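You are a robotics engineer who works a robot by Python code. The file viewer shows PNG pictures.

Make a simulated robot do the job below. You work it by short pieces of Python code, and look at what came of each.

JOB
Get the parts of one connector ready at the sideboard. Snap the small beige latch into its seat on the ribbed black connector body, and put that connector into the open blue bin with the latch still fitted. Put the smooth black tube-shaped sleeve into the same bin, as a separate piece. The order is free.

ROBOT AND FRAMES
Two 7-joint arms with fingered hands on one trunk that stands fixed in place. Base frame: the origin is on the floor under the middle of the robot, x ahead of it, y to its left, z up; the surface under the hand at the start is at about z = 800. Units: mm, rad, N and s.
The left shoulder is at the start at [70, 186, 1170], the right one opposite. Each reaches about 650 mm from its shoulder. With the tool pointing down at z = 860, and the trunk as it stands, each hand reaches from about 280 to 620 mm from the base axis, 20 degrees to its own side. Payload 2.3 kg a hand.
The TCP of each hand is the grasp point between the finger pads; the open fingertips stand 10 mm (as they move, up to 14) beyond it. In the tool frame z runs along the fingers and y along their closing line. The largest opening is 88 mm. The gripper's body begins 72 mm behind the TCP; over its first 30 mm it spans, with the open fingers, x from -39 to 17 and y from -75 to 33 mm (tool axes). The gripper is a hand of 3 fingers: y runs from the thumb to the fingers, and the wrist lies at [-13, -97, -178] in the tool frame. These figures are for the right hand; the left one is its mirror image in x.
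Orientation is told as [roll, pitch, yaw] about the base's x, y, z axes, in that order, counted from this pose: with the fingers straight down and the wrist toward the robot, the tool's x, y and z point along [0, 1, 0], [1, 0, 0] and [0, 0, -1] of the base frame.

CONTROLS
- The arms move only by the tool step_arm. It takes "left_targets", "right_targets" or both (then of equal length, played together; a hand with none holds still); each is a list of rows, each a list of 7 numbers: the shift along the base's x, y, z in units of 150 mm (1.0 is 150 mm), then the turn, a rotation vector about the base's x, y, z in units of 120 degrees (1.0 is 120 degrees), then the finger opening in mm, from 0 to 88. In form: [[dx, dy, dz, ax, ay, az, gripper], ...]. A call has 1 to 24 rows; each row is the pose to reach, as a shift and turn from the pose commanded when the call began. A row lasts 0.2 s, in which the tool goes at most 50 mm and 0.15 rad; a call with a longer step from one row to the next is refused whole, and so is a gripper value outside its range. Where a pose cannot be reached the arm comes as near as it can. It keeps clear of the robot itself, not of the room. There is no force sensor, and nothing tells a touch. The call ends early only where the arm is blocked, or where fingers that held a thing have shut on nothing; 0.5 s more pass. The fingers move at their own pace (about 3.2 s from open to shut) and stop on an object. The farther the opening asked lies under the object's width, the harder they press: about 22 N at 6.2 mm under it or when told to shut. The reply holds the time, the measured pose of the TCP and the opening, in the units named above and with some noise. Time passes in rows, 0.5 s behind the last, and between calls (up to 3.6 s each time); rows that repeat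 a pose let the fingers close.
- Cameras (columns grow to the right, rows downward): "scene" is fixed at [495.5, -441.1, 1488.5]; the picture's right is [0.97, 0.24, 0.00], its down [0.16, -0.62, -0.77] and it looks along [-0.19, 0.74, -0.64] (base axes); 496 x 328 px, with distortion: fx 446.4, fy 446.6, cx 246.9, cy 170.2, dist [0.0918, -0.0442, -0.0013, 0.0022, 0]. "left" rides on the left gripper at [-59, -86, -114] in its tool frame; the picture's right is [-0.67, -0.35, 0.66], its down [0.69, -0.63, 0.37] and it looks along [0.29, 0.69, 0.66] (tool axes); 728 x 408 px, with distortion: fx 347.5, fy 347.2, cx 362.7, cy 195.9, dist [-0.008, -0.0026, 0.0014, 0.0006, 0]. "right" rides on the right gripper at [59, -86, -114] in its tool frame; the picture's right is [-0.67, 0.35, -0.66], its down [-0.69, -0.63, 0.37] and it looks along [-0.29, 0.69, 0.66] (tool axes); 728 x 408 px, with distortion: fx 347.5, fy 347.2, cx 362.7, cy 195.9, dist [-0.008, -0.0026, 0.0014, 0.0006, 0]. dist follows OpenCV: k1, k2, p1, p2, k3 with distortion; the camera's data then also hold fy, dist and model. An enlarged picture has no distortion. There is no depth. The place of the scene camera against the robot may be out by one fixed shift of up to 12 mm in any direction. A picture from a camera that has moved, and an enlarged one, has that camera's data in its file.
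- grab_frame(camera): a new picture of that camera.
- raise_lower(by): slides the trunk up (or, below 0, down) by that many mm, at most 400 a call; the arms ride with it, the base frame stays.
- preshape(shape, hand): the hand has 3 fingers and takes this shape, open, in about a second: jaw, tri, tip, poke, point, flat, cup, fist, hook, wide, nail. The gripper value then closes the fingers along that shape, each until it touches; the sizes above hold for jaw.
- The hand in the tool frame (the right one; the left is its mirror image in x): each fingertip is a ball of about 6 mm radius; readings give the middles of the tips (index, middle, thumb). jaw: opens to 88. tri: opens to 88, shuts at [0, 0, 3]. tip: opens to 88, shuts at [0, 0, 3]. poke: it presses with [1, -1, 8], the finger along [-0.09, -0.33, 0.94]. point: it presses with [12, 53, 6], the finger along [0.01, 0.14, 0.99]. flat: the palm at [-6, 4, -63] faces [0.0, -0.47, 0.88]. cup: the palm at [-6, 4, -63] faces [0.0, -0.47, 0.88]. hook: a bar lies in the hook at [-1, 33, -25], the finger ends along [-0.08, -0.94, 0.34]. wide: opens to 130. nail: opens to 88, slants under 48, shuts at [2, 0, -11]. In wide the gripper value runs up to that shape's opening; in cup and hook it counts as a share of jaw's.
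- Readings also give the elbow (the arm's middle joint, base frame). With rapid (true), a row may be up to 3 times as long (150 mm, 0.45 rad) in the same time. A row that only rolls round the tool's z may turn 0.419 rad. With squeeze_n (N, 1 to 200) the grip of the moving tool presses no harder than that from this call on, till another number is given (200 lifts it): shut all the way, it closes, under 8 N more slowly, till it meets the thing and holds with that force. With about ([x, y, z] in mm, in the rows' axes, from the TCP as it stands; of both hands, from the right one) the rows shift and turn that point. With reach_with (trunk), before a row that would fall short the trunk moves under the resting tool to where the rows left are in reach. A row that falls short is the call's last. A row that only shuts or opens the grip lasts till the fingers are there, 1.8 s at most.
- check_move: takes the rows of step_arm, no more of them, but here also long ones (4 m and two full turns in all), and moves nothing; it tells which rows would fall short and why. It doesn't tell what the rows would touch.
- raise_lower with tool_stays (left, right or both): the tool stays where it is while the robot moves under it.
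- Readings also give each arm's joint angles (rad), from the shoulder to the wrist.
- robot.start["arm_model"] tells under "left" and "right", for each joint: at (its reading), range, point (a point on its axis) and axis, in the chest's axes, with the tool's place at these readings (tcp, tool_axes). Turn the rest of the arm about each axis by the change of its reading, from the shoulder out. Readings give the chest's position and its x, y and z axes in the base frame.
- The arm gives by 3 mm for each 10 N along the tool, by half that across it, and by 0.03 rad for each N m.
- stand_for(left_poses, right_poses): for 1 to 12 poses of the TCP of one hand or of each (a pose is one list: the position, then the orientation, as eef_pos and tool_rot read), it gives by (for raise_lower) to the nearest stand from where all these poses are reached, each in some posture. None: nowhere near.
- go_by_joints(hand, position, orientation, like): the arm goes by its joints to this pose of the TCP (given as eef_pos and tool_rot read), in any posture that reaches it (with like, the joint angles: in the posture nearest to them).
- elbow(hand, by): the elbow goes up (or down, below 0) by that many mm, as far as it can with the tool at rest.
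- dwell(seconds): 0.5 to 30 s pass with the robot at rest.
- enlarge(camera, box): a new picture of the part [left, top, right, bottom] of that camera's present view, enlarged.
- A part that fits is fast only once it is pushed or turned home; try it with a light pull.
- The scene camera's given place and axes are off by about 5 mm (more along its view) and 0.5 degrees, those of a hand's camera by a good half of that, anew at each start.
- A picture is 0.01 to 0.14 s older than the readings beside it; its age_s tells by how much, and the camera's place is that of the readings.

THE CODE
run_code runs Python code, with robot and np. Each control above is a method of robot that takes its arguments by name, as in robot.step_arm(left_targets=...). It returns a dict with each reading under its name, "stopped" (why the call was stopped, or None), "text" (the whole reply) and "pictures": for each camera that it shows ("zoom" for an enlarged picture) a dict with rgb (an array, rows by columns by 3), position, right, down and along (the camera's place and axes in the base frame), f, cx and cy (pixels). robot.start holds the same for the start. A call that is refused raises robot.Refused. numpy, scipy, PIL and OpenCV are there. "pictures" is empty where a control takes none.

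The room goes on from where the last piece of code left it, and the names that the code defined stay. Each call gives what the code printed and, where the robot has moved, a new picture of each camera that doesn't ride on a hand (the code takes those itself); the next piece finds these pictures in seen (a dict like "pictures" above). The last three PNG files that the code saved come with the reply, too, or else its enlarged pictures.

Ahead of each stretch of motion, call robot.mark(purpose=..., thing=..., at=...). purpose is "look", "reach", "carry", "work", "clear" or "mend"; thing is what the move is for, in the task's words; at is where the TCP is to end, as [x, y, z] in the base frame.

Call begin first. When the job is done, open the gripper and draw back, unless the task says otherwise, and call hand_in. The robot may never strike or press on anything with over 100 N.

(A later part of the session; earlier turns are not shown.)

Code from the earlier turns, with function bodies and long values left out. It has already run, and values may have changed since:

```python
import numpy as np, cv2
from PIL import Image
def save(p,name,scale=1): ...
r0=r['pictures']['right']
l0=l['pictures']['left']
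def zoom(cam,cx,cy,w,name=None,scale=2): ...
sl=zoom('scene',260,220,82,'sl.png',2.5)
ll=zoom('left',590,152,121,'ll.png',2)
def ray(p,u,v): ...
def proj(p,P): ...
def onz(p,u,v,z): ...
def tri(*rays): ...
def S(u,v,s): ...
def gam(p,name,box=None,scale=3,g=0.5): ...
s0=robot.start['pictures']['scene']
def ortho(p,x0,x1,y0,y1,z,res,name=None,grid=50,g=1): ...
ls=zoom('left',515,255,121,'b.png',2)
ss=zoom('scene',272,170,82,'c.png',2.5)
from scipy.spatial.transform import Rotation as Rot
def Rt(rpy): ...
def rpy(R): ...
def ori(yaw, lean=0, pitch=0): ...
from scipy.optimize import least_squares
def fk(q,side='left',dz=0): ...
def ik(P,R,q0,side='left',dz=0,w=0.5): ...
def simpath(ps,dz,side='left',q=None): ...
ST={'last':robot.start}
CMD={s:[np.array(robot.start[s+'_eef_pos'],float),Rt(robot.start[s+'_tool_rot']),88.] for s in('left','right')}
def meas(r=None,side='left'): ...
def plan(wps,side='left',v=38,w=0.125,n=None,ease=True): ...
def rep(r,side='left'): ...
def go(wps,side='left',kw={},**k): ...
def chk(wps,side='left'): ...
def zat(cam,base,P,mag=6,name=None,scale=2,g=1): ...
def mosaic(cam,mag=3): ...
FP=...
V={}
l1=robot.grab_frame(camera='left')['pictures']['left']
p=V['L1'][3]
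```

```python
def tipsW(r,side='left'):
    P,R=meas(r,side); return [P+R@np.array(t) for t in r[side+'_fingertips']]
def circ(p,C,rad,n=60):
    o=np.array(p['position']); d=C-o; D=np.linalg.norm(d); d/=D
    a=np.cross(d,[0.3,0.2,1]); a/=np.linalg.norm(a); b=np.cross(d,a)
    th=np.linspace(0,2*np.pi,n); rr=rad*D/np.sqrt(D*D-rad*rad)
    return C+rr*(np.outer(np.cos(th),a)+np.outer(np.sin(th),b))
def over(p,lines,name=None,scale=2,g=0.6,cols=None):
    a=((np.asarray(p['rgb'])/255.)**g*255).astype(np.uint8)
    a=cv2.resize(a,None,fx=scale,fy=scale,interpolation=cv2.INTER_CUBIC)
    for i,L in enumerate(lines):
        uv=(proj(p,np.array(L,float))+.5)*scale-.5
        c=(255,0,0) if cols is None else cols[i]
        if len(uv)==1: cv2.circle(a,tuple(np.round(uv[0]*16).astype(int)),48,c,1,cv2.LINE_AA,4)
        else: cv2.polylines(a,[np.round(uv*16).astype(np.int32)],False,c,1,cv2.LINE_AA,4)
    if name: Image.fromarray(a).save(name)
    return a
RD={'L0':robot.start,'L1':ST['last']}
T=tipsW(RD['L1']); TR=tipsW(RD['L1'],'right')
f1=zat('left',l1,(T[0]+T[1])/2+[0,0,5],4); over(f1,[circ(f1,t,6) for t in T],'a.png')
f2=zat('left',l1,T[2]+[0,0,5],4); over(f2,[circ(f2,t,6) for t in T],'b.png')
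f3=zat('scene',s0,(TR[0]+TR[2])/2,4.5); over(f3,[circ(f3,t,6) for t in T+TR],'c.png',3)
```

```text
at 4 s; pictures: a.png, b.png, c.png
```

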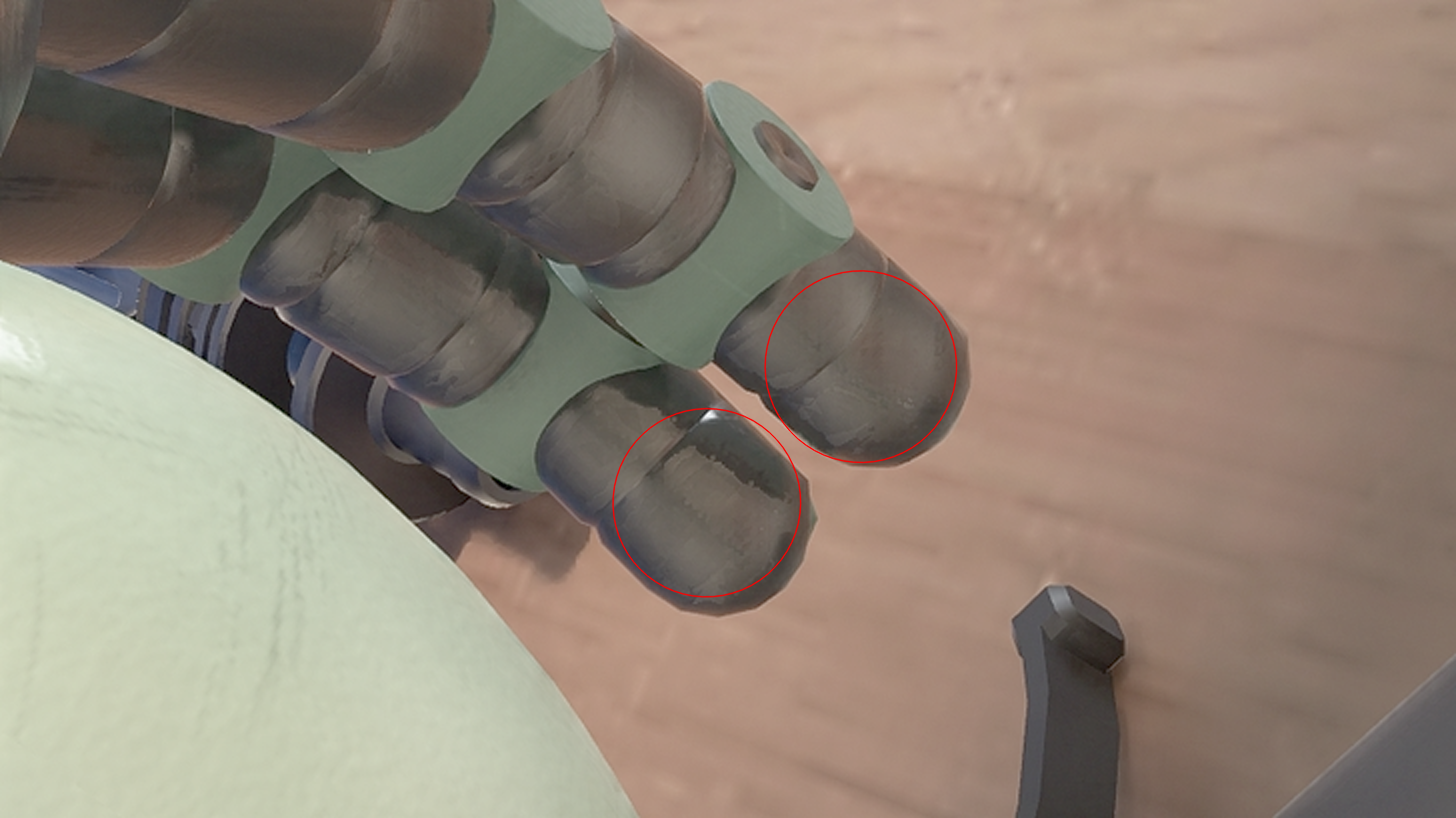

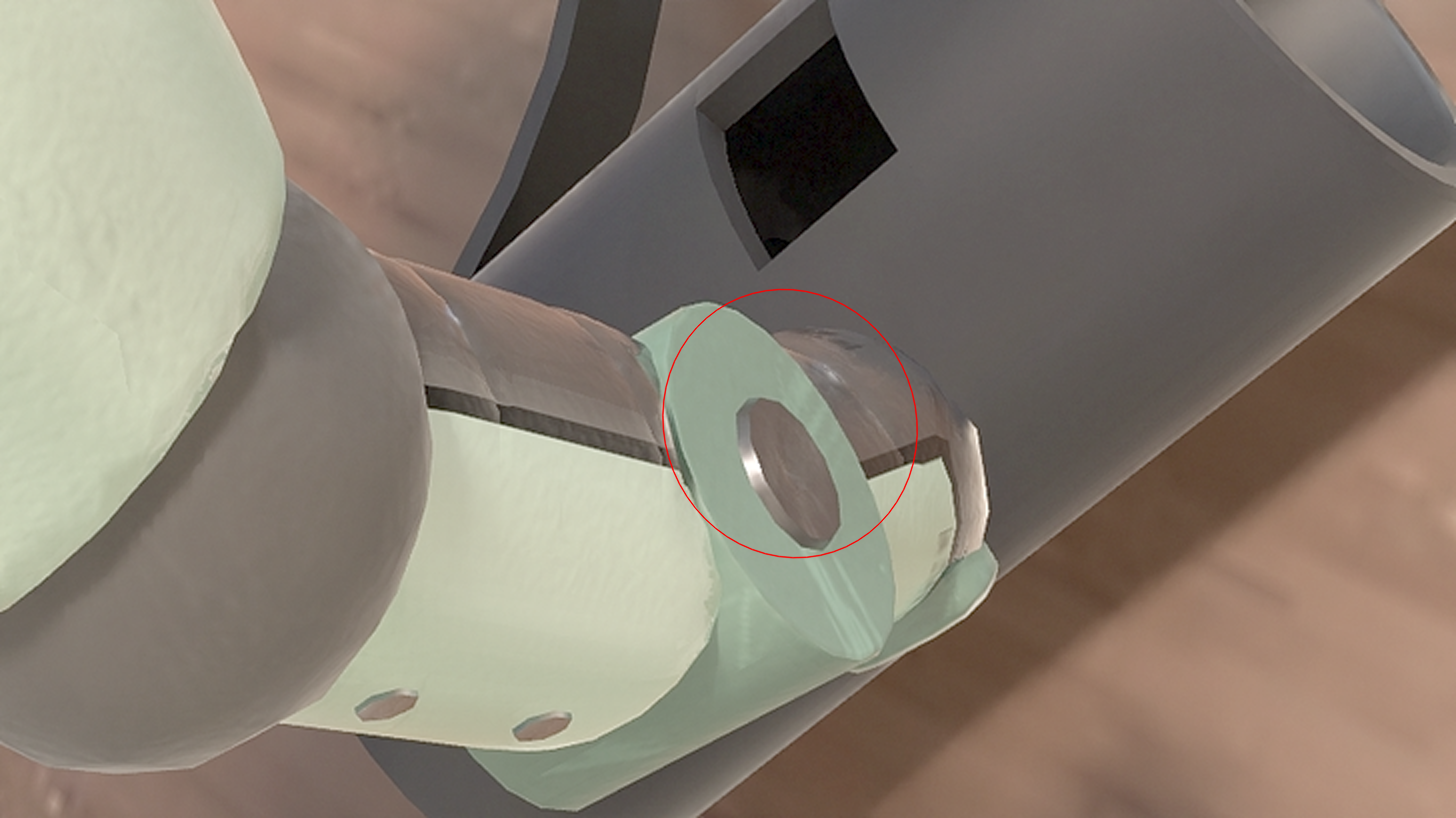

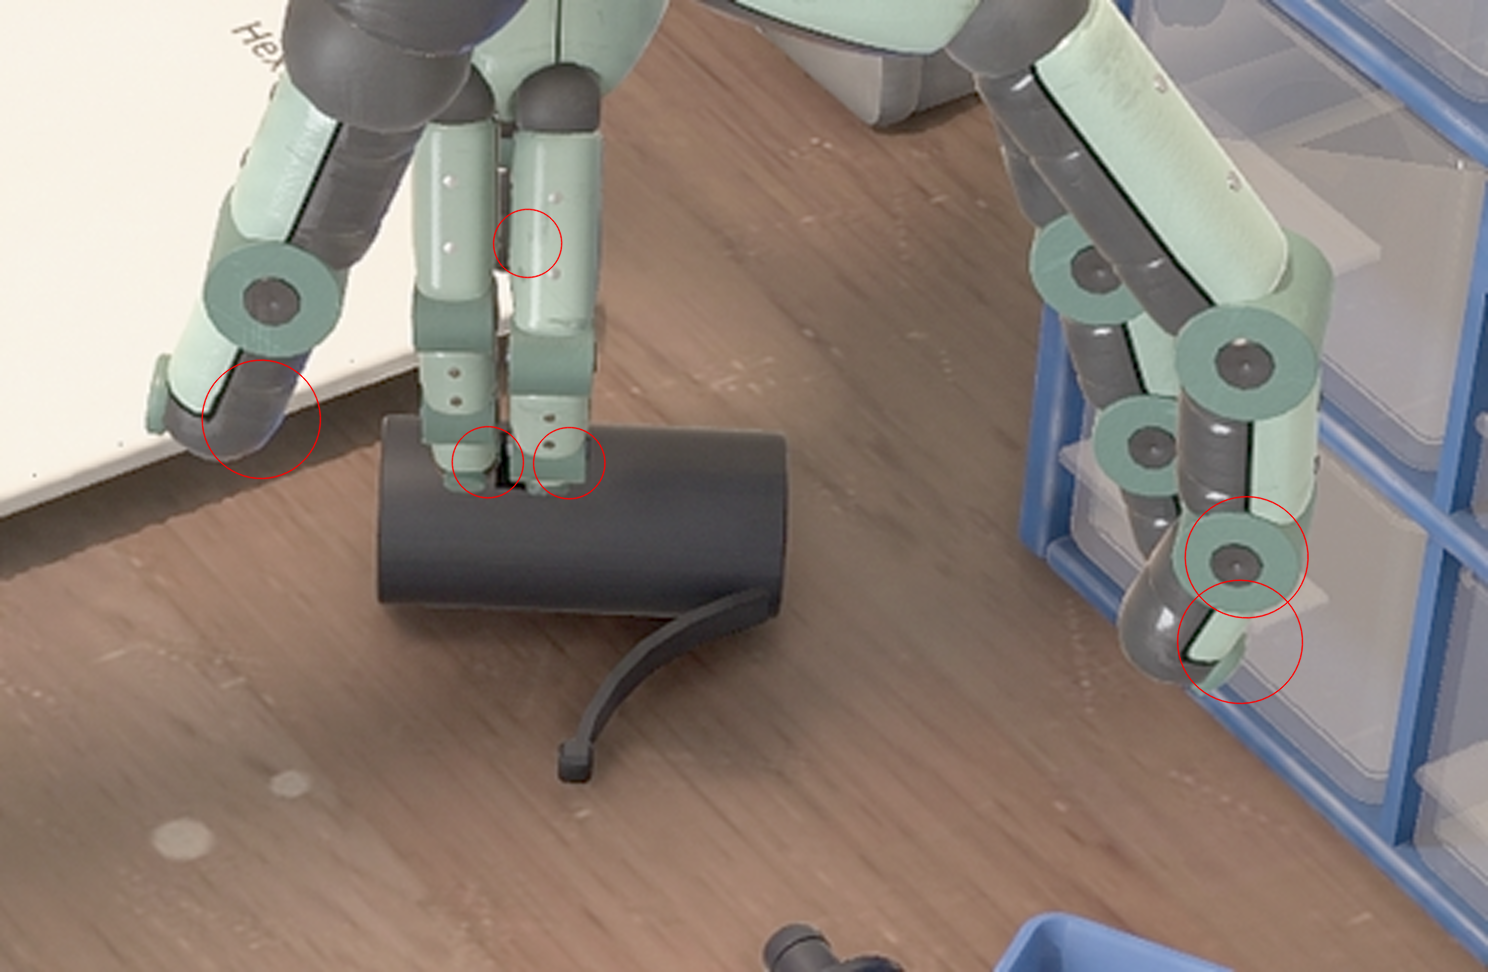

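```python
def camR(p): 
    M=np.array([p['right'],p['down'],p['along']],float).T
    U,_,Vt=np.linalg.svd(M); return U@Vt
def corr(p,c,vw=None):
    q=dict(p); R=camR(p); pos=np.array(p['position'],float)+R@c[:3]; R=R@Rot.from_rotvec(c[3:]).as_matrix()
    if vw is not None:
        pos=pos+vw[:3]; R=Rot.from_rotvec(vw[3:]).as_matrix()@R
    q['position']=pos; q['right'],q['down'],q['along']=R.T; return q
def nrm(p,u,v):
    o,d=ray(p,u,v); c=camR(p).T@d; return c/np.linalg.norm(c)
OBS=[]  # (cam,view,pic,pointname,dir_cam,sigma_rad)
KNOWN={}
def ob(cam,view,p,name,uv,s,sig=1.0):
    OBS.append((cam,view,np.array(p['position'],float),camR(p),name,nrm(p,*S(*uv,s)),sig/p['f']))
def spot(p,P,rad=9):
    # centroid of pale spot
    res=0.1; im=ortho(p,P[0]-rad,P[0]+rad,P[1]-rad,P[1]+rad,P[2],res,None,0).astype(float)
    w=cv2.GaussianBlur(im[...,2],(0,0),2); th=(np.percentile(w,97)+np.median(np.r_[w[0],w[-1],w[:,0],w[:,-1]]))/2
    n,lab,st,ce=cv2.connectedComponentsWithStats((w>th).astype(np.uint8)); i=1+np.argmax(st[1:,4])
    X=np.array([P[0]+rad-ce[i][1]*res,P[1]+rad-ce[i][0]*res,P[2]]); return proj(p,X)[0],X,np.sqrt(st[i,4]/np.pi)*res
for k,(a,b,c) in {'w1':((528,248),(717,515),(944,582)),'w2':((601,250),(623,445),(736,762)),'w3':((599,315),(718,354),(642,517)),'w4':((527,312),(810,426),(836,343))}.items():
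    ob('scene','S',ss,k,a,2.5); ob('left','L0',ls,k,b,2); ob('left','L1',V['L1'][5],k,c,2)
for k,(a,b,c) in {'capR':((637,437),(1250,290),(644,432)),'capL':((554,335),(1255,533),(855,420))}.items():
    ob('scene','S',sl,k,a,2.5); ob('left','L0',ll,k,b,2); ob('left','L1',V['L1'][3],k,c,2)
for nm,i,P,views in (('A',0,(410,229,806),('S','L0')),('B',1,(300,281,806),('S','L0','L1')),('C',2,(315,299,806),('S','L0','L1'))):
    for v in views:
        PP=P if v!='L1' else (P[0]+3.4,P[1],793)
        uv,X,rr=spot(V[v][i],PP,9 if nm!='C' else 7); print(nm,v,X,rr)
        ob('scene' if v=='S' else 'left',v,V[v][i],nm,uv,1,1.0)
for k,(a,b) in {'r1':((847,703),(163,410)),'r2':((920,588),(24,230)),'r3':((1195,680),(305,148))}.items():
    ob('scene','S',s0,k,a,3,1.2); ob('right','R0',r0,k,b,1.5,2)
ob('left','L1',l1,'r1',(450,122),2,2.5); ob('left','L0',l0,'r1',(978,8),1.5,2); ob('left','L0',l0,'r2',(808,126),1.5,2)
KNOWN['i1']=(T[0],0.6);KNOWN['m1']=(T[1],0.6);KNOWN['t1']=(T[2],0.8);KNOWN['Rt']=(TR[2],0.8);KNOWN['Rm']=(TR[1],0.8)
ob('left','L1',f1,'i1',(868,370),2,3);ob('left','L1',f1,'m1',(708,512),2,3);ob('left','L1',f2,'t1',(835,480),2,8)
ob('scene','S',f3,'Rt',(223,398),3,1.5);ob('scene','S',f3,'Rm',(1180,625),3,1.5);ob('scene','S',f3,'i1',(463,452),3,3);ob('scene','S',f3,'m1',(548,455),3,3)
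def ba(verbose=True):
    cams=['scene','left','right']; views=sorted({o[1] for o in OBS if o[0]!='scene'}); names=sorted({o[4] for o in OBS})
    X0=[]
    for n in names:
        if n in KNOWN: X0.append(KNOWN[n][0])
        else: X0.append(tri(*[(o[2],o[3]@o[5]) for o in OBS if o[4]==n])[0])
    nc=18; nv=6*len(views)
    x0=np.r_[np.zeros(nc+nv),np.ravel(X0),800]
    sg=np.r_[[7,7,9],[0.007]*3,[2.5,2.5,4],[0.005]*3,[2.5,2.5,4],[0.005]*3,np.tile([.3,.3,.3,.0012,.0012,.0012],len(views))]
    ci=np.array([cams.index(o[0]) for o in OBS]); vi=np.array([views.index(o[1]) if o[0]!='scene' else -1 for o in OBS]); ni=np.array([names.index(o[4]) for o in OBS])
    PO=np.array([o[2] for o in OBS]); RO=np.array([o[3] for o in OBS]); D=np.array([o[5] for o in OBS]); SG=np.array([o[6] for o in OBS])
    tab=[i for i,n in enumerate(names) if n in('A','B','C') or n.startswith('tab')]; kn=[i for i,n in enumerate(names) if n in KNOWN]
    def f(x,det=False):
        c=x[:nc].reshape(3,6)[ci]; w=np.vstack([x[nc:nc+nv].reshape(-1,6),np.zeros(6)])[vi]; X=x[nc+nv:-1].reshape(-1,3)
        pos=PO+np.einsum('nij,nj->ni',RO,c[:,:3])+w[:,:3]
        R=Rot.from_rotvec(w[:,3:]).as_matrix()@RO@Rot.from_rotvec(c[:,3:]).as_matrix()
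        d=np.einsum('nji,nj->ni',R,X[ni]-pos)
        e=(d[:,:2]/d[:,2:]-D[:,:2]/D[:,2:])/SG[:,None]
        if det: return e
        return np.r_[e.ravel(),x[:nc+nv]/sg,(X[tab,2]-x[-1])/0.05,np.ravel([(X[i]-KNOWN[names[i]][0])/KNOWN[names[i]][1] for i in kn])]
    s=least_squares(f,x0,x_scale=np.r_[sg,np.ones(len(x0)-nc-nv)],loss='soft_l1',f_scale=2)
    x=s.x; sd=np.sqrt(np.diag(np.linalg.inv(s.jac.T@s.jac)))
    global CC,VW,PT,ZT
    CC={c:x[6*i:6*i+6] for i,c in enumerate(cams)}; VW={v:x[nc+6*i:nc+6*i+6] for i,v in enumerate(views)}; PT=dict(zip(names,x[nc+nv:-1].reshape(-1,3))); ZT=x[-1]
    for i,c in enumerate(cams): print(c,CC[c][:3],np.degrees(CC[c][3:]),'sd',sd[6*i:6*i+3],np.degrees(sd[6*i+3:6*i+6]))
    for v in views: print(v,VW[v][:3],np.degrees(VW[v][3:]))
    print('table',ZT,sd[-1],'cost',s.cost)
    e=f(x,True)
    for o,ee in zip(OBS,e):
        if np.abs(ee).max()>2: print('res',o[1],o[4],ee)
    if verbose:
        for n in names:
            if not n.startswith('tab'): print(n,PT[n])
ba()
def C(p,cam='left',view=None): return corr(p,CC[cam],VW.get(view))
```

```text
A S [410.88 229.5  806.  ] 4.73852079993373
A L0 [409.78 228.72 806.  ] 4.8227485299826265
B S [302.04 281.63 806.  ] 4.991085221947574
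B L0 [299.69 280.84 806.  ] 5.039005816714344
B L1 [302.92 280.15 793.  ] 5.321656750841026
C S [316.29 299.85 806.  ] 3.2945966549590353
C L0 [314.08 299.24 806.  ] 3.357757610166324
C L1 [318.23 300.07 793.  ] 3.5025223787326887
scene [ 5.19  1.72 -6.15] [-0.03 -0.1  -0.16] sd [1.65 1.75 3.35] [0.13 0.1  0.24]
left [-0.47 -0.1   8.29] [-0.17 -0.06  0.19] sd [0.65 0.84 1.1 ] [0.17 0.12 0.16]
right [ 0.3  -0.94 -0.67] [ 0.1  -0.    0.02] sd [2.13 1.81 2.85] [0.26 0.26 0.27]
L0 [-0.01  0.05  0.01] [0.01 0.01 0.04]
L1 [-0.02 -0.05 -0.03] [-0.   -0.   -0.04]
R0 [0.01 0.01 0.01] [ 0. -0.  0.]
table 799.8131178086735 0.746357216203687 cost 19.016627297320742
res L0 capL [-1.67 -3.78]
A [414.94 233.32 799.81]
B [304.84 285.39 799.82]
C [319.19 303.88 799.81]
Rm [ 480.74   11.04 1111.19]
Rt [ 380.93   19.97 1113.12]
capL [354.98 202.81 812.48]
capR [371.65 186.19 812.68]
i1 [343.22 329.76 858.86]
m1 [356.76 331.8  859.65]
r1 [429.63  94.1  890.47]
r2 [458.65 206.76 889.72]
r3 [627.25 165.09 891.01]
t1 [336.68 390.85 859.43]
w1 [341.08 367.25 833.01]
w2 [351.98 369.56 833.34]
w3 [354.31 357.31 830.42]
w4 [343.15 355.24 830.55]
at 4 s; pictures: none, as the robot has not moved
```

```python
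cs=C(ss,'scene')
e0=onz(cs,*S(398,334,2.5),816.7); e1=onz(cs,*S(852,353,2.5),816.7)
print(e0,e1,onz(C(ls,'left','L0'),*S(965,672,2),816.7),onz(C(l1,'left','L1'),*S(949,536,2),816.7))
ax=(e1-e0)/np.linalg.norm(e1-e0); print(np.degrees(np.arctan2(ax[1],ax[0])),np.linalg.norm(e1-e0))
bx=np.array([ax[1],-ax[0],0]); cen=(e0+e1)/2
for a,z in (((830,425),817.5),((760,448),816),((700,485),814),((655,535),812),((628,590),810),((617,603),809)):
    X=onz(cs,*S(*a,2.5),z)-cen; print(X@ax,X@bx)
def ring(c,ax,r,n=48,a0=0,a1=360):
    ax=ax/np.linalg.norm(ax); a=np.cross(ax,[0,0,1.]); a/=np.linalg.norm(a); b=np.cross(a,ax); th=np.radians(np.linspace(a0,a1,n))
    return c+r*(np.outer(np.cos(th),a)+np.outer(np.sin(th),b))
over(C(l1,'left','L1'),[ring(e0,ax,16.7),ring(e1,ax,16.7)],'a.png');over(C(ls,'left','L0'),[ring(e0,ax,16.7),ring(e1,ax,16.7)],'b.png')
print(cen, cen-10*ax)
```

```text
[321.4  361.16 816.7 ] [392.46 374.5  816.7 ] [321.95 361.1  816.7 ] [321.7  362.03 816.7 ]
10.631464814245527 72.30121208331552
32.5721361589836 19.04998367816363
21.712297969422327 23.591694642659515
12.510934665673997 30.790655059265184
5.758131496612134 40.85286336262948
1.878198821450641 51.75419375519882
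0.2658235851074048 53.75525218950826
[356.93 367.83 816.7 ] [347.1  365.98 816.7 ]
at 4 s; pictures: a.png, b.png
```

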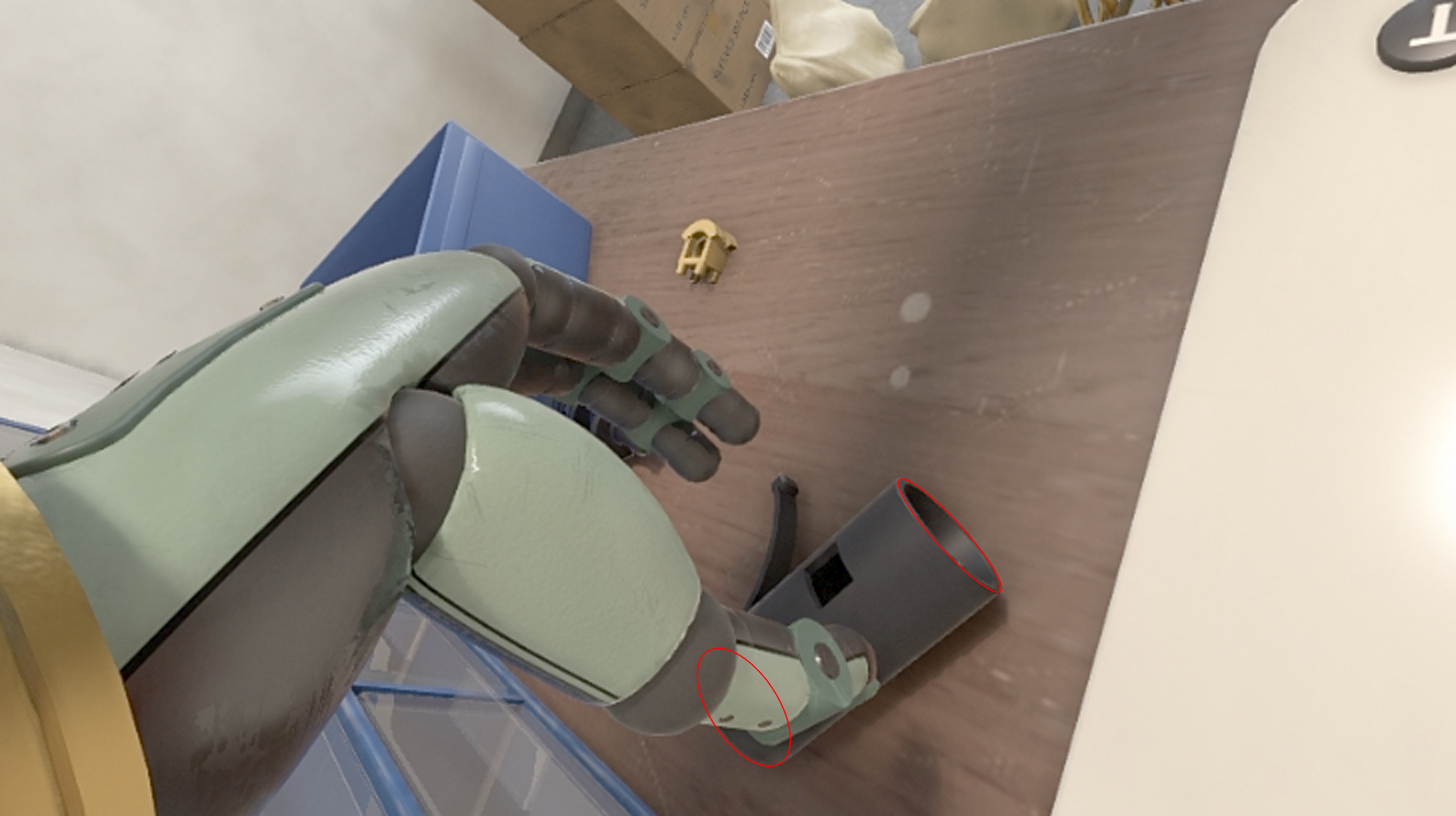

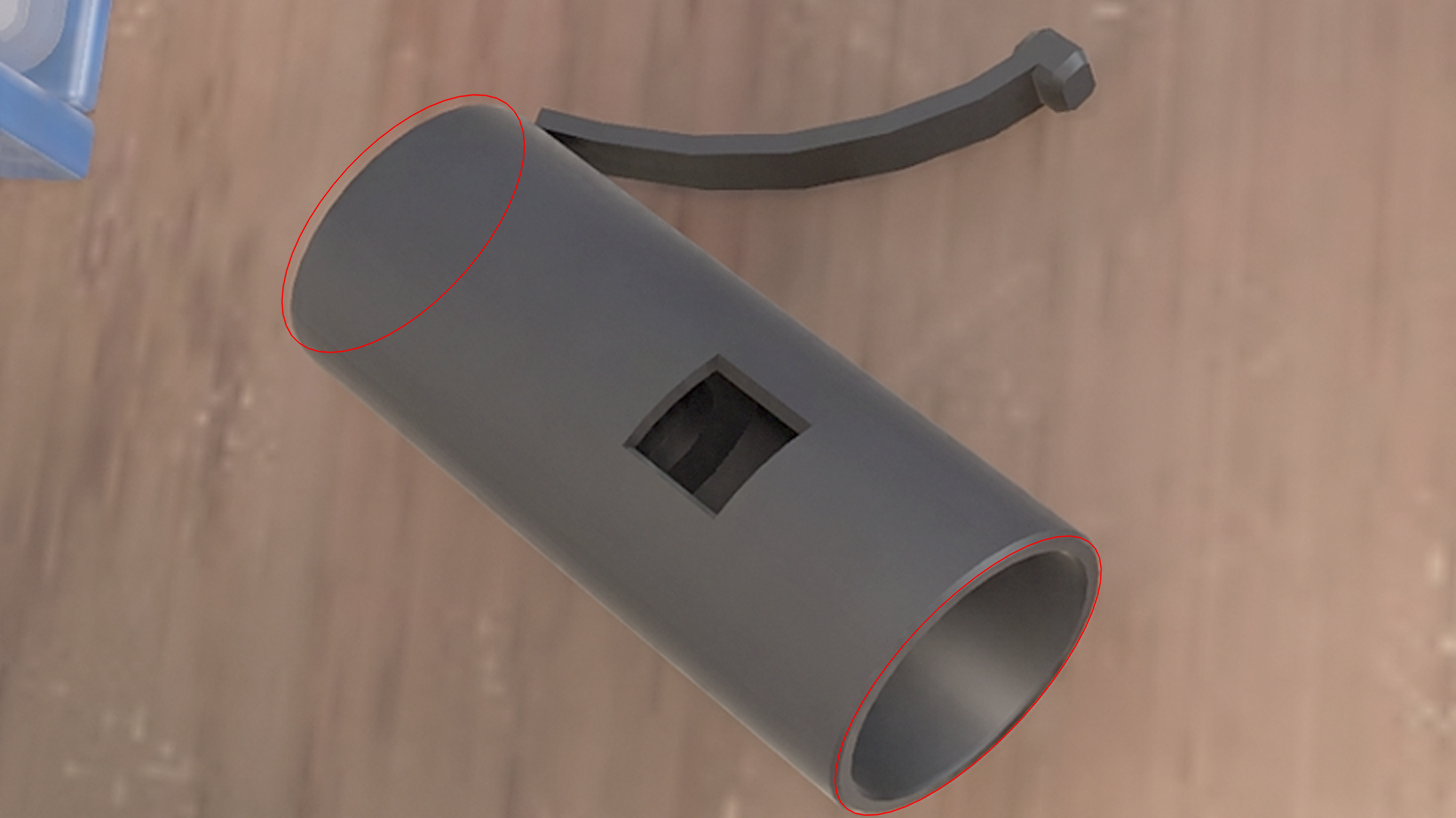

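```python
def rebase(side='left',rot=False):
    P,R=meas(None,side); CMD[side][0]=P
    if rot: CMD[side][1]=R
def grip(g,side='left',n=1,**kw):
    r=robot.step_arm(**{side+'_targets':[[0,0,0,0,0,0,float(g)]]*n},**kw); CMD[side][2]=g; rep(r,side); return r
rebase()
Pg=np.array([347.1,366.3,818.5]); Rg=ori(-79.3)
robot.mark(purpose='reach',thing='smooth black tube-shaped sleeve',at=list(map(float,Pg)))
rows=plan([(Pg+[0,0,24],Rg,48),(Pg,Rg,48)],n=4)
rows+= [rows[-1][:6]+[0.]]
r=robot.step_arm(left_targets=rows,squeeze_n=10); CMD['left']=[Pg,Rg,0.]; rep(r)
RD['L2']=r
l2=robot.grab_frame(camera='left')['pictures']['left']; gam(l2,'a.png',None,2,0.7)
```

```text
t 6.9 stopped None pos [348.5 367.3 818.8] err [1.4 1.  0.3] roterr [-0.14 -0.2  -0.28] gap 26.4
  q [1.477, 0.59, -0.464, 0.829, -2.011, 1.367, 0.445] elbow [253.0, 320.3, 1132.0] chest [5.3, 3.6, 1170.7] tips [[-6.1, 20.0, 4.2], [8.9, 18.4, 3.3], [-0.1, -21.4, 2.0]]
at 7 s; pictures: scene, a.png
```

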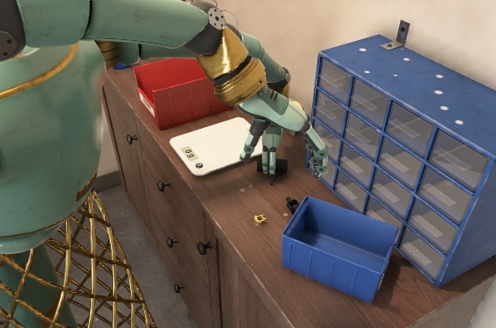

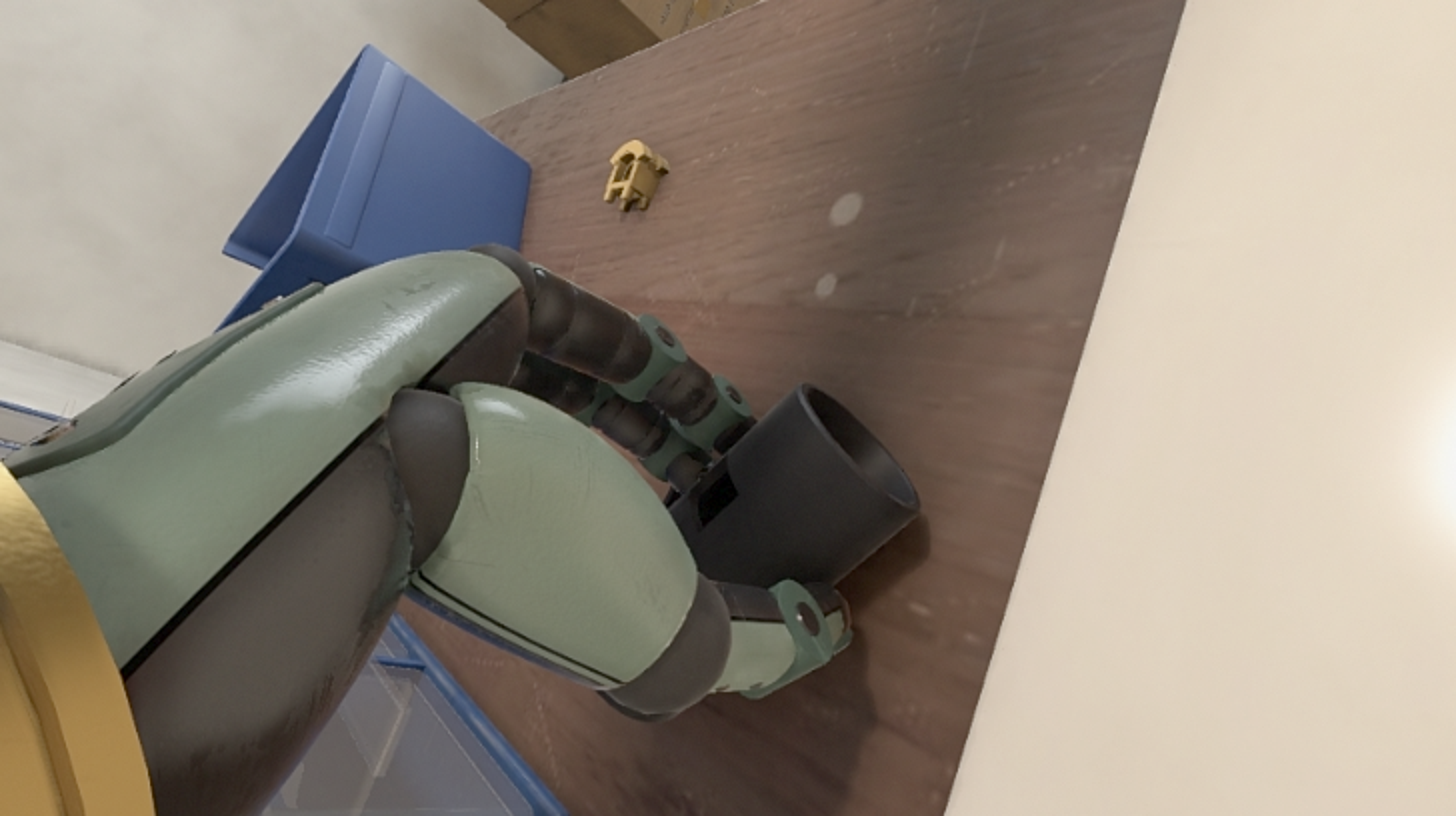

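```python
V['L2']=[zat('left',l2,P,6) for P in [PT['A'],PT['B'],PT['C'],(365,197,806)]]
zs=zat('scene',s0,[352,362,825],6); over(C(zs,'scene'),[ring(e0,ax,16.7),ring(e1,ax,16.7)]+[circ(C(zs,'scene'),t,6) for t in tipsW(r)],'a.png',2.5)
over(C(l2),[ring(e0,ax,16.7),ring(e1,ax,16.7)]+[circ(C(l2),t,6) for t in tipsW(r)],'b.png')
bu=PT['r3']-PT['r2']; bu[2]=0; BL=np.linalg.norm(bu); bu/=BL; bv=np.array([-bu[1],bu[0],0]); b0=(PT['r1']+PT['r2'])/2; b0[2]=0
print(np.degrees(np.arctan2(bu[1],bu[0])),BL,np.linalg.norm(PT['r1']-PT['r2']),b0)
rb=zat('right',r0,[525,125,850],2)
def binrect(u0,u1,w,z): return [b0+bu*u+bv*v+[0,0,z] for u,v in((u0,-w),(u0,w),(u1,w),(u1,-w),(u0,-w))]
over(C(rb,'right'),[binrect(0,BL,58,890),binrect(5,BL-5,52,803)],'c.png')
```

```text
-13.879597615334792 173.67397764585255 116.33793066625641 [444.14 150.43   0.  ]
at 7 s; pictures: a.png, b.png, c.png
```

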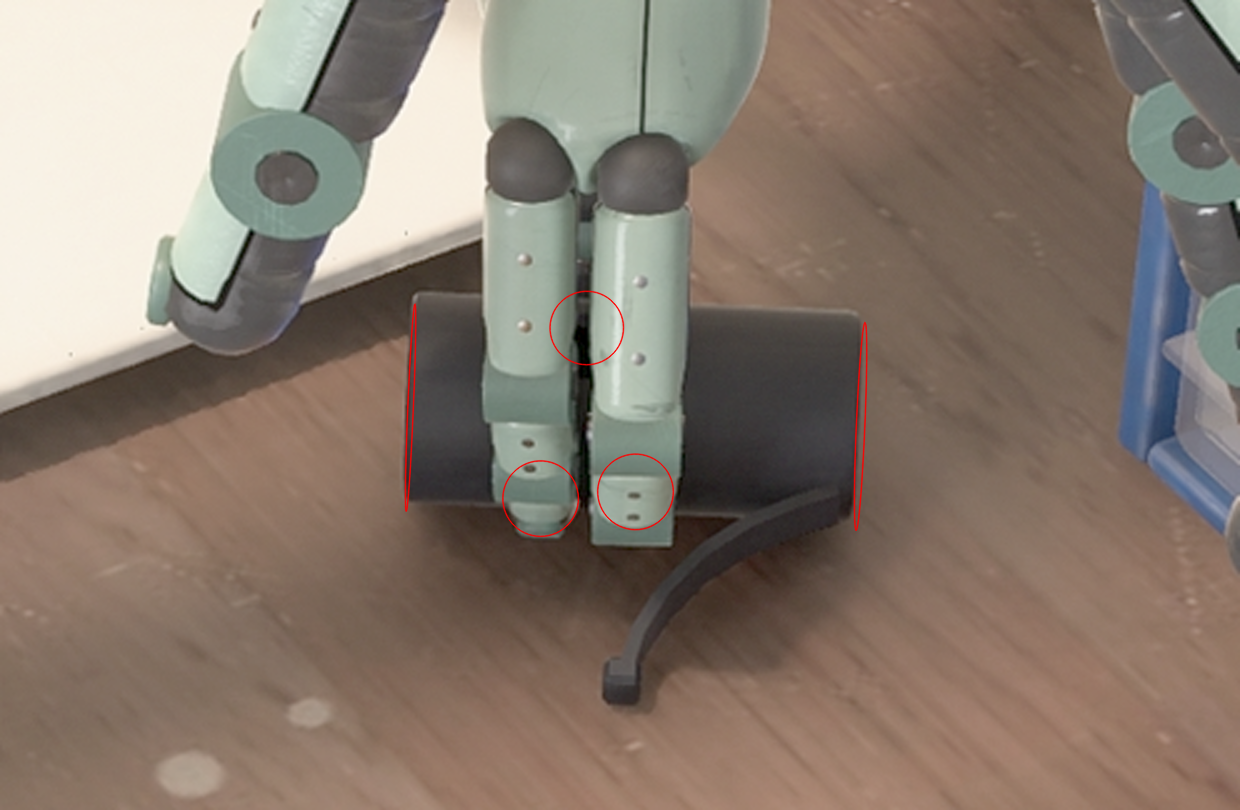

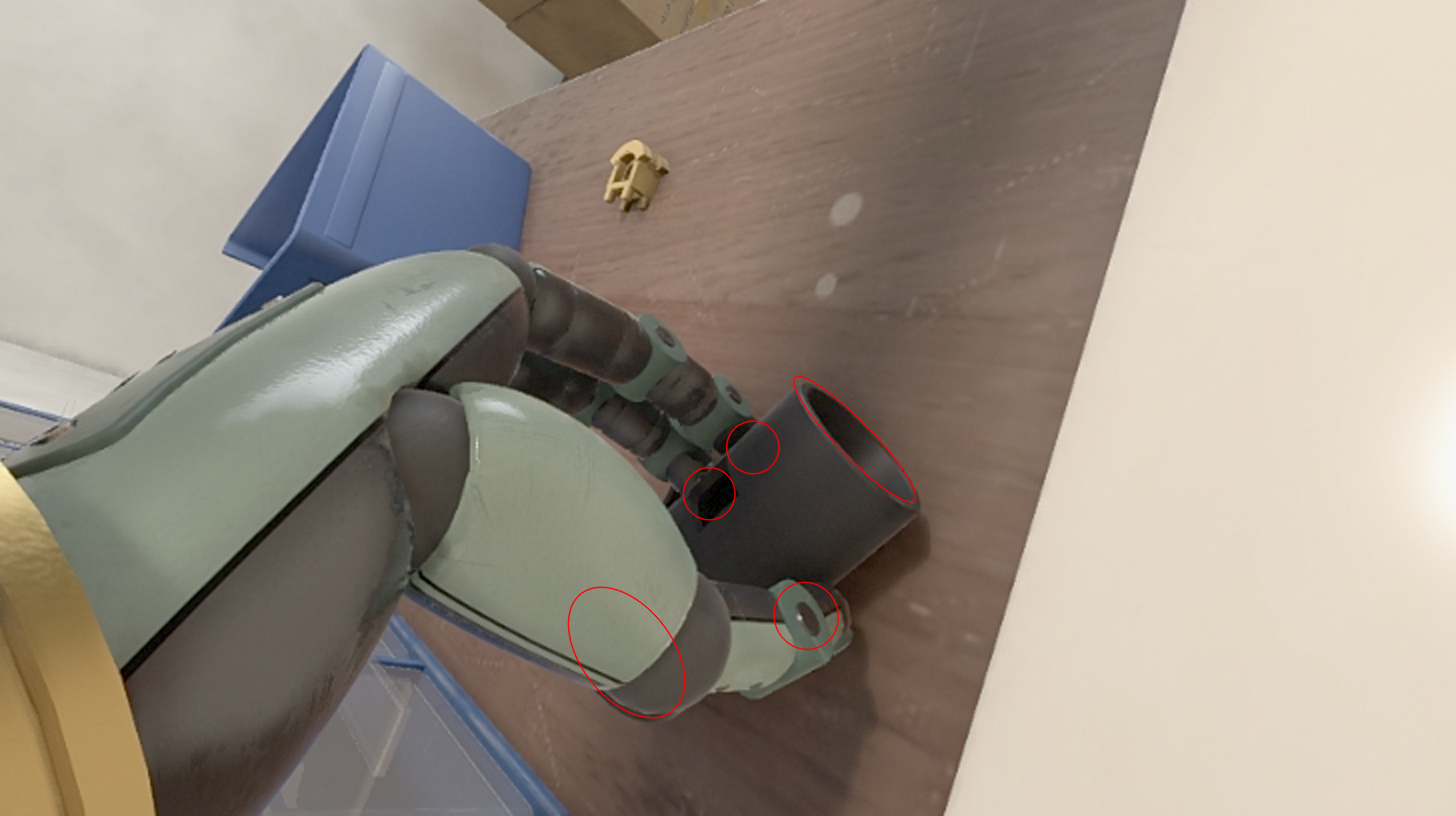

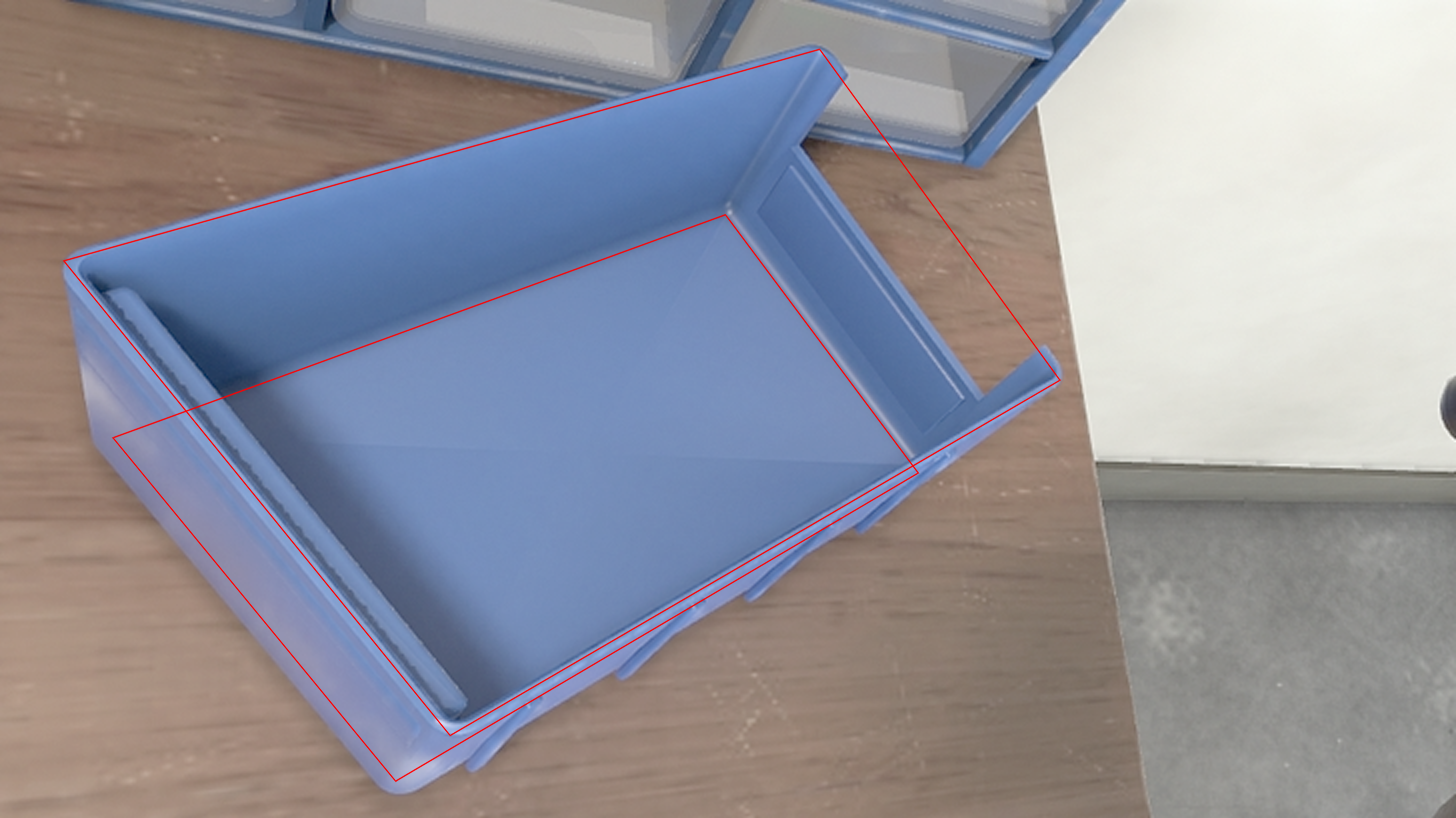

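```python
rebase()
Pb=b0+bu*104+bv*(-9)+[0,0,822.5]; Rb=ori(-13.9)
wps=[([350,352,875],ori(-68),0),([388,250,930],ori(-18),0),([505,135,932],Rb,0),(Pb+[0,0,65],Rb,0),(Pb,Rb,0)]
rows=plan(wps); print(len(rows))
ck=robot.check_move(left_targets=rows); print(ck['text'])
P0=CMD['left'][0]
for x in rows:
    X=P0+np.array(x[:3])*150; print(X.round(), round((X-b0)@bu), round((X-b0)@bv))
if 'every row' in ck['text']:
    robot.mark(purpose='carry',thing='smooth black tube-shaped sleeve',at=list(map(float,Pb)))
    r=go(wps)
    l3=robot.grab_frame(camera='left')['pictures']['left']; gam(l3,'a.png',None,2,0.7)
    rb=zat('right',r0,[525,125,850],2,'b.png')
```

```text
21
every row is in reach
left fingertips at the last pose, as now bent (base frame): [[559.0, 107.0, 818.0], [563.0, 121.0, 819.0], [522.0, 122.0, 820.0]]
[349. 366. 824.] -145 187
[349. 363. 840.] -144 183
[349. 357. 864.] -142 178
[351. 347. 881.] -138 169
[353. 336. 893.] -133 159
[356. 324. 904.] -127 148
[361. 312. 913.] -120 137
[366. 298. 920.] -111 125
[372. 283. 925.] -102 112
[380. 267. 928.] -91 98
[388. 250. 930.] -78 83
[404. 227. 931.] -57 65
[430. 199. 931.] -25 43
[460. 170. 932.] 11 22
[490. 145. 932.] 46 6
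[516. 129. 928.] 75 -4
[541. 118. 897.] 102 -9
[543. 117. 867.] 104 -9
[543. 117. 843.] 104 -9
[543. 117. 828.] 104 -9
[543. 117. 822.] 104 -9
21 rows
t 11.6 stopped None pos [543.  117.6 822.5] err [0.06 0.86 0.  ] roterr [-0.15 -0.14 -0.25] gap 28.0
  q [1.583, 0.037, 0.265, 0.932, -1.049, -0.054, 0.667] elbow [299.1, 188.9, 1150.2] chest [6.6, -0.1, 1170.4] tips [[-4.6, 17.6, 2.6], [8.9, 18.4, 3.3], [-0.6, -22.1, 2.4]]
at 12 s; pictures: scene, a.png, b.png
```

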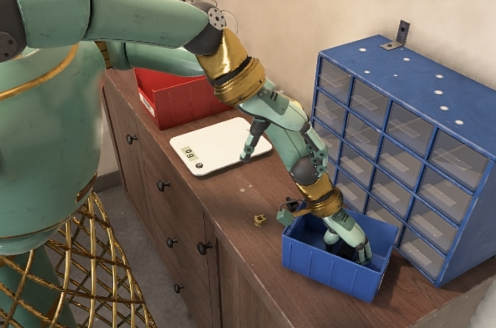

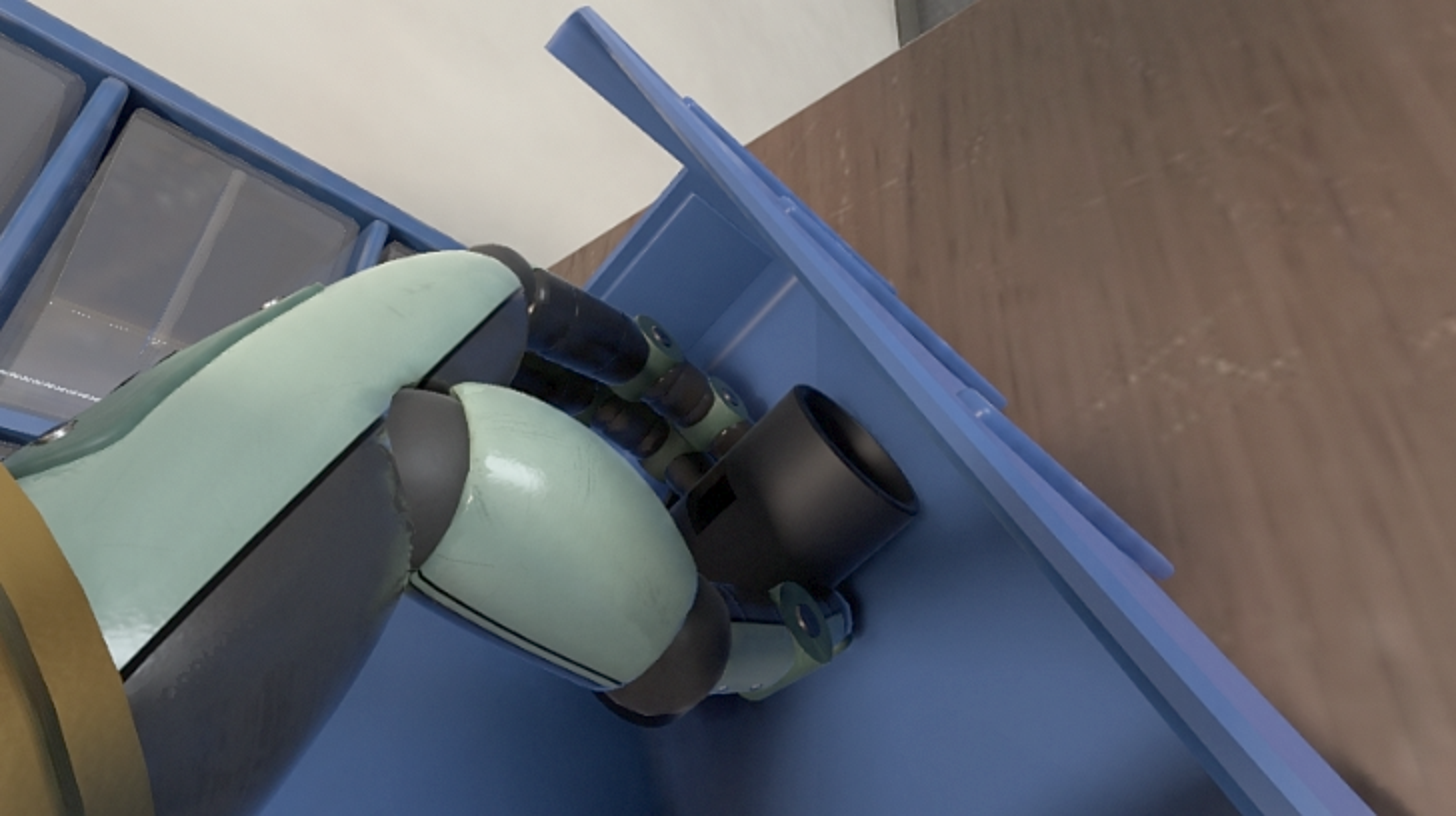

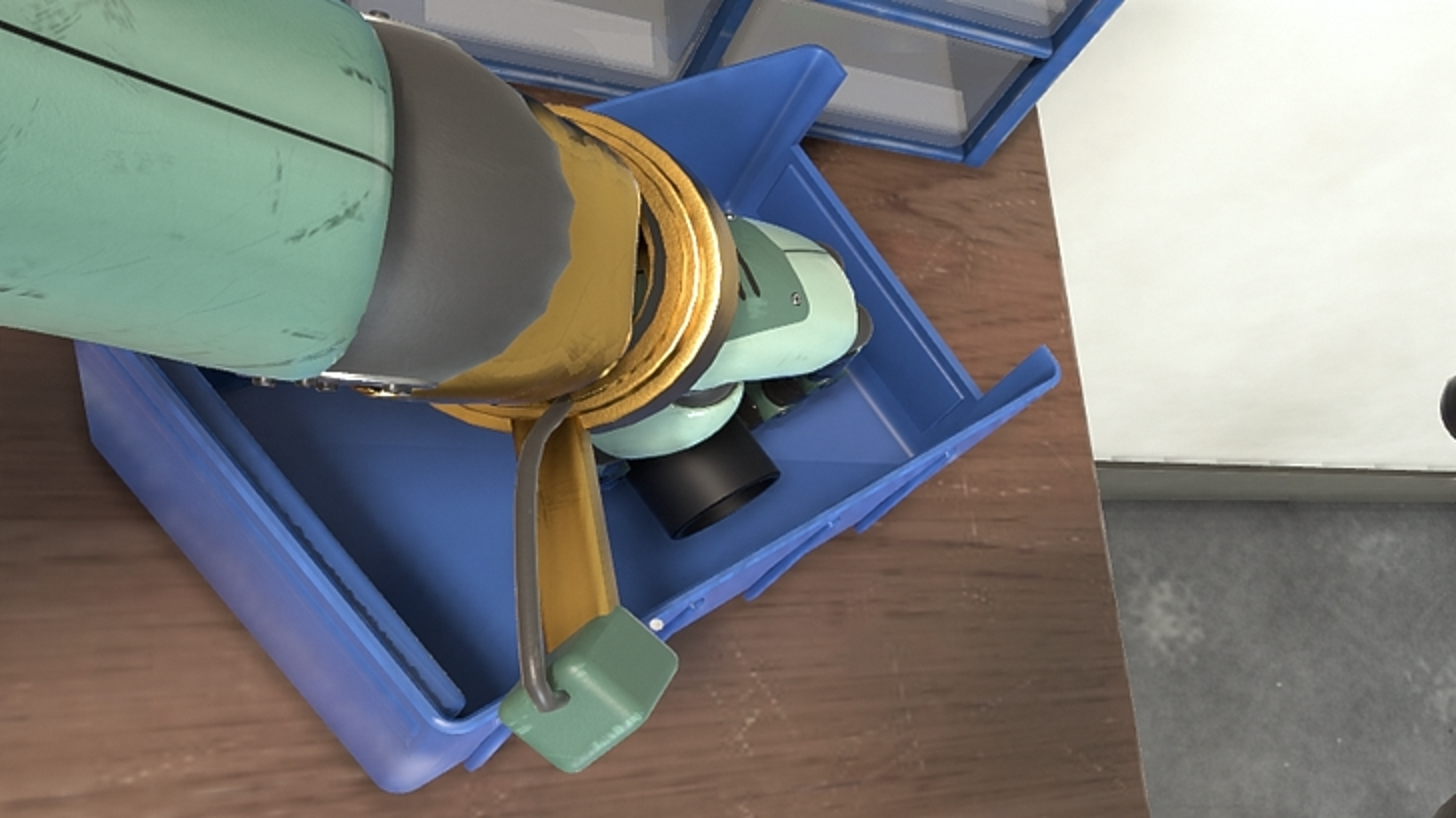

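```python
RD['L3']=ST['last']
Pu=b0+bu*85+bv*(-5)+[0,0,915]
robot.mark(purpose='clear',thing='smooth black tube-shaped sleeve',at=list(map(float,Pu)))
CMD['left'][2]=46
rows=[[0,0,0,0,0,0,46.]]+plan([(Pb+[0,0,40],Rb,46),(Pu,Rb,46)])
r=robot.step_arm(left_targets=rows); CMD['left']=[Pu,Rb,46.]; rep(r)
robot.mark(purpose='reach',thing='small beige latch',at=[363,194,809])
r=robot.preshape(shape='tip',hand='left'); CMD['left'][2]=88; rep(r); print(r['text'][:600])
RD['L4']=r
l4=robot.grab_frame(camera='left')['pictures']['left']; gam(l4,'a.png',None,2,0.7)
rb=zat('right',r0,[525,125,850],2,'b.png')
zs=zat('scene',s0,Pu+[0,0,30],3,'c.png',2.5)
```

```text
t 14.5 stopped None pos [523.2 123.6 914.1] err [-2.26 -1.58 -0.9 ] roterr [ 0.33 -0.08 -0.08] gap 46.0
  q [2.028, 0.012, 0.134, 1.403, -0.972, 0.016, 0.735] elbow [284.6, 183.4, 1249.0] chest [6.3, -0.1, 1170.4] tips [[-5.1, 28.9, 3.1], [9.9, 29.0, 3.2], [-0.1, -29.2, 3.1]]
t 15.4 stopped None pos [523.5 123.6 914.1] err [-1.96 -1.58 -0.9 ] roterr [ 0.36  0.03 -0.08] gap 87.6
  q [2.026, 0.012, 0.136, 1.401, -0.972, 0.012, 0.735] elbow [284.4, 188.2, 1249.8] chest [6.4, -0.1, 1170.4] tips [[-0.3, 49.1, 2.0], [7.9, -2.4, -39.1], [0.4, -50.3, 1.4]]
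clock: 15.4
left_eef_pos: [523.5, 123.6, 914.1]
left_tool_rot: [0.006, 0.002, -0.244]
left_finger_gap: 87.6
left_shape: tip
left_fingertips: [[-0.3, 49.1, 2.0], [7.9, -2.4, -39.1], [0.4, -50.3, 1.4]]
left_joint angles: [2.026, 0.012, 0.136, 1.401, -0.972, 0.012, 0.735]
left_elbow: [284.4, 188.2, 1249.8]
right_eef_pos: [431.3, 19.3, 1114.0]
right_tool_rot: [0.0, 0.001, 0.002]
right_finger_gap: 87.9
right_shape: jaw
right_fingertips: [[4.5, 49.0, 2.5], [-8.6, 49.9, 2.5], [0.2, -50.5, 1.0]]
right_joint angles: [2.564, -0.04, 0.885, 1.574, 2.004, 0.916, -1.799]
right_elbow: [205.6, -158.6, 1354.2]
at 15 s; pictures: scene, a.png, b.png, c.png
```

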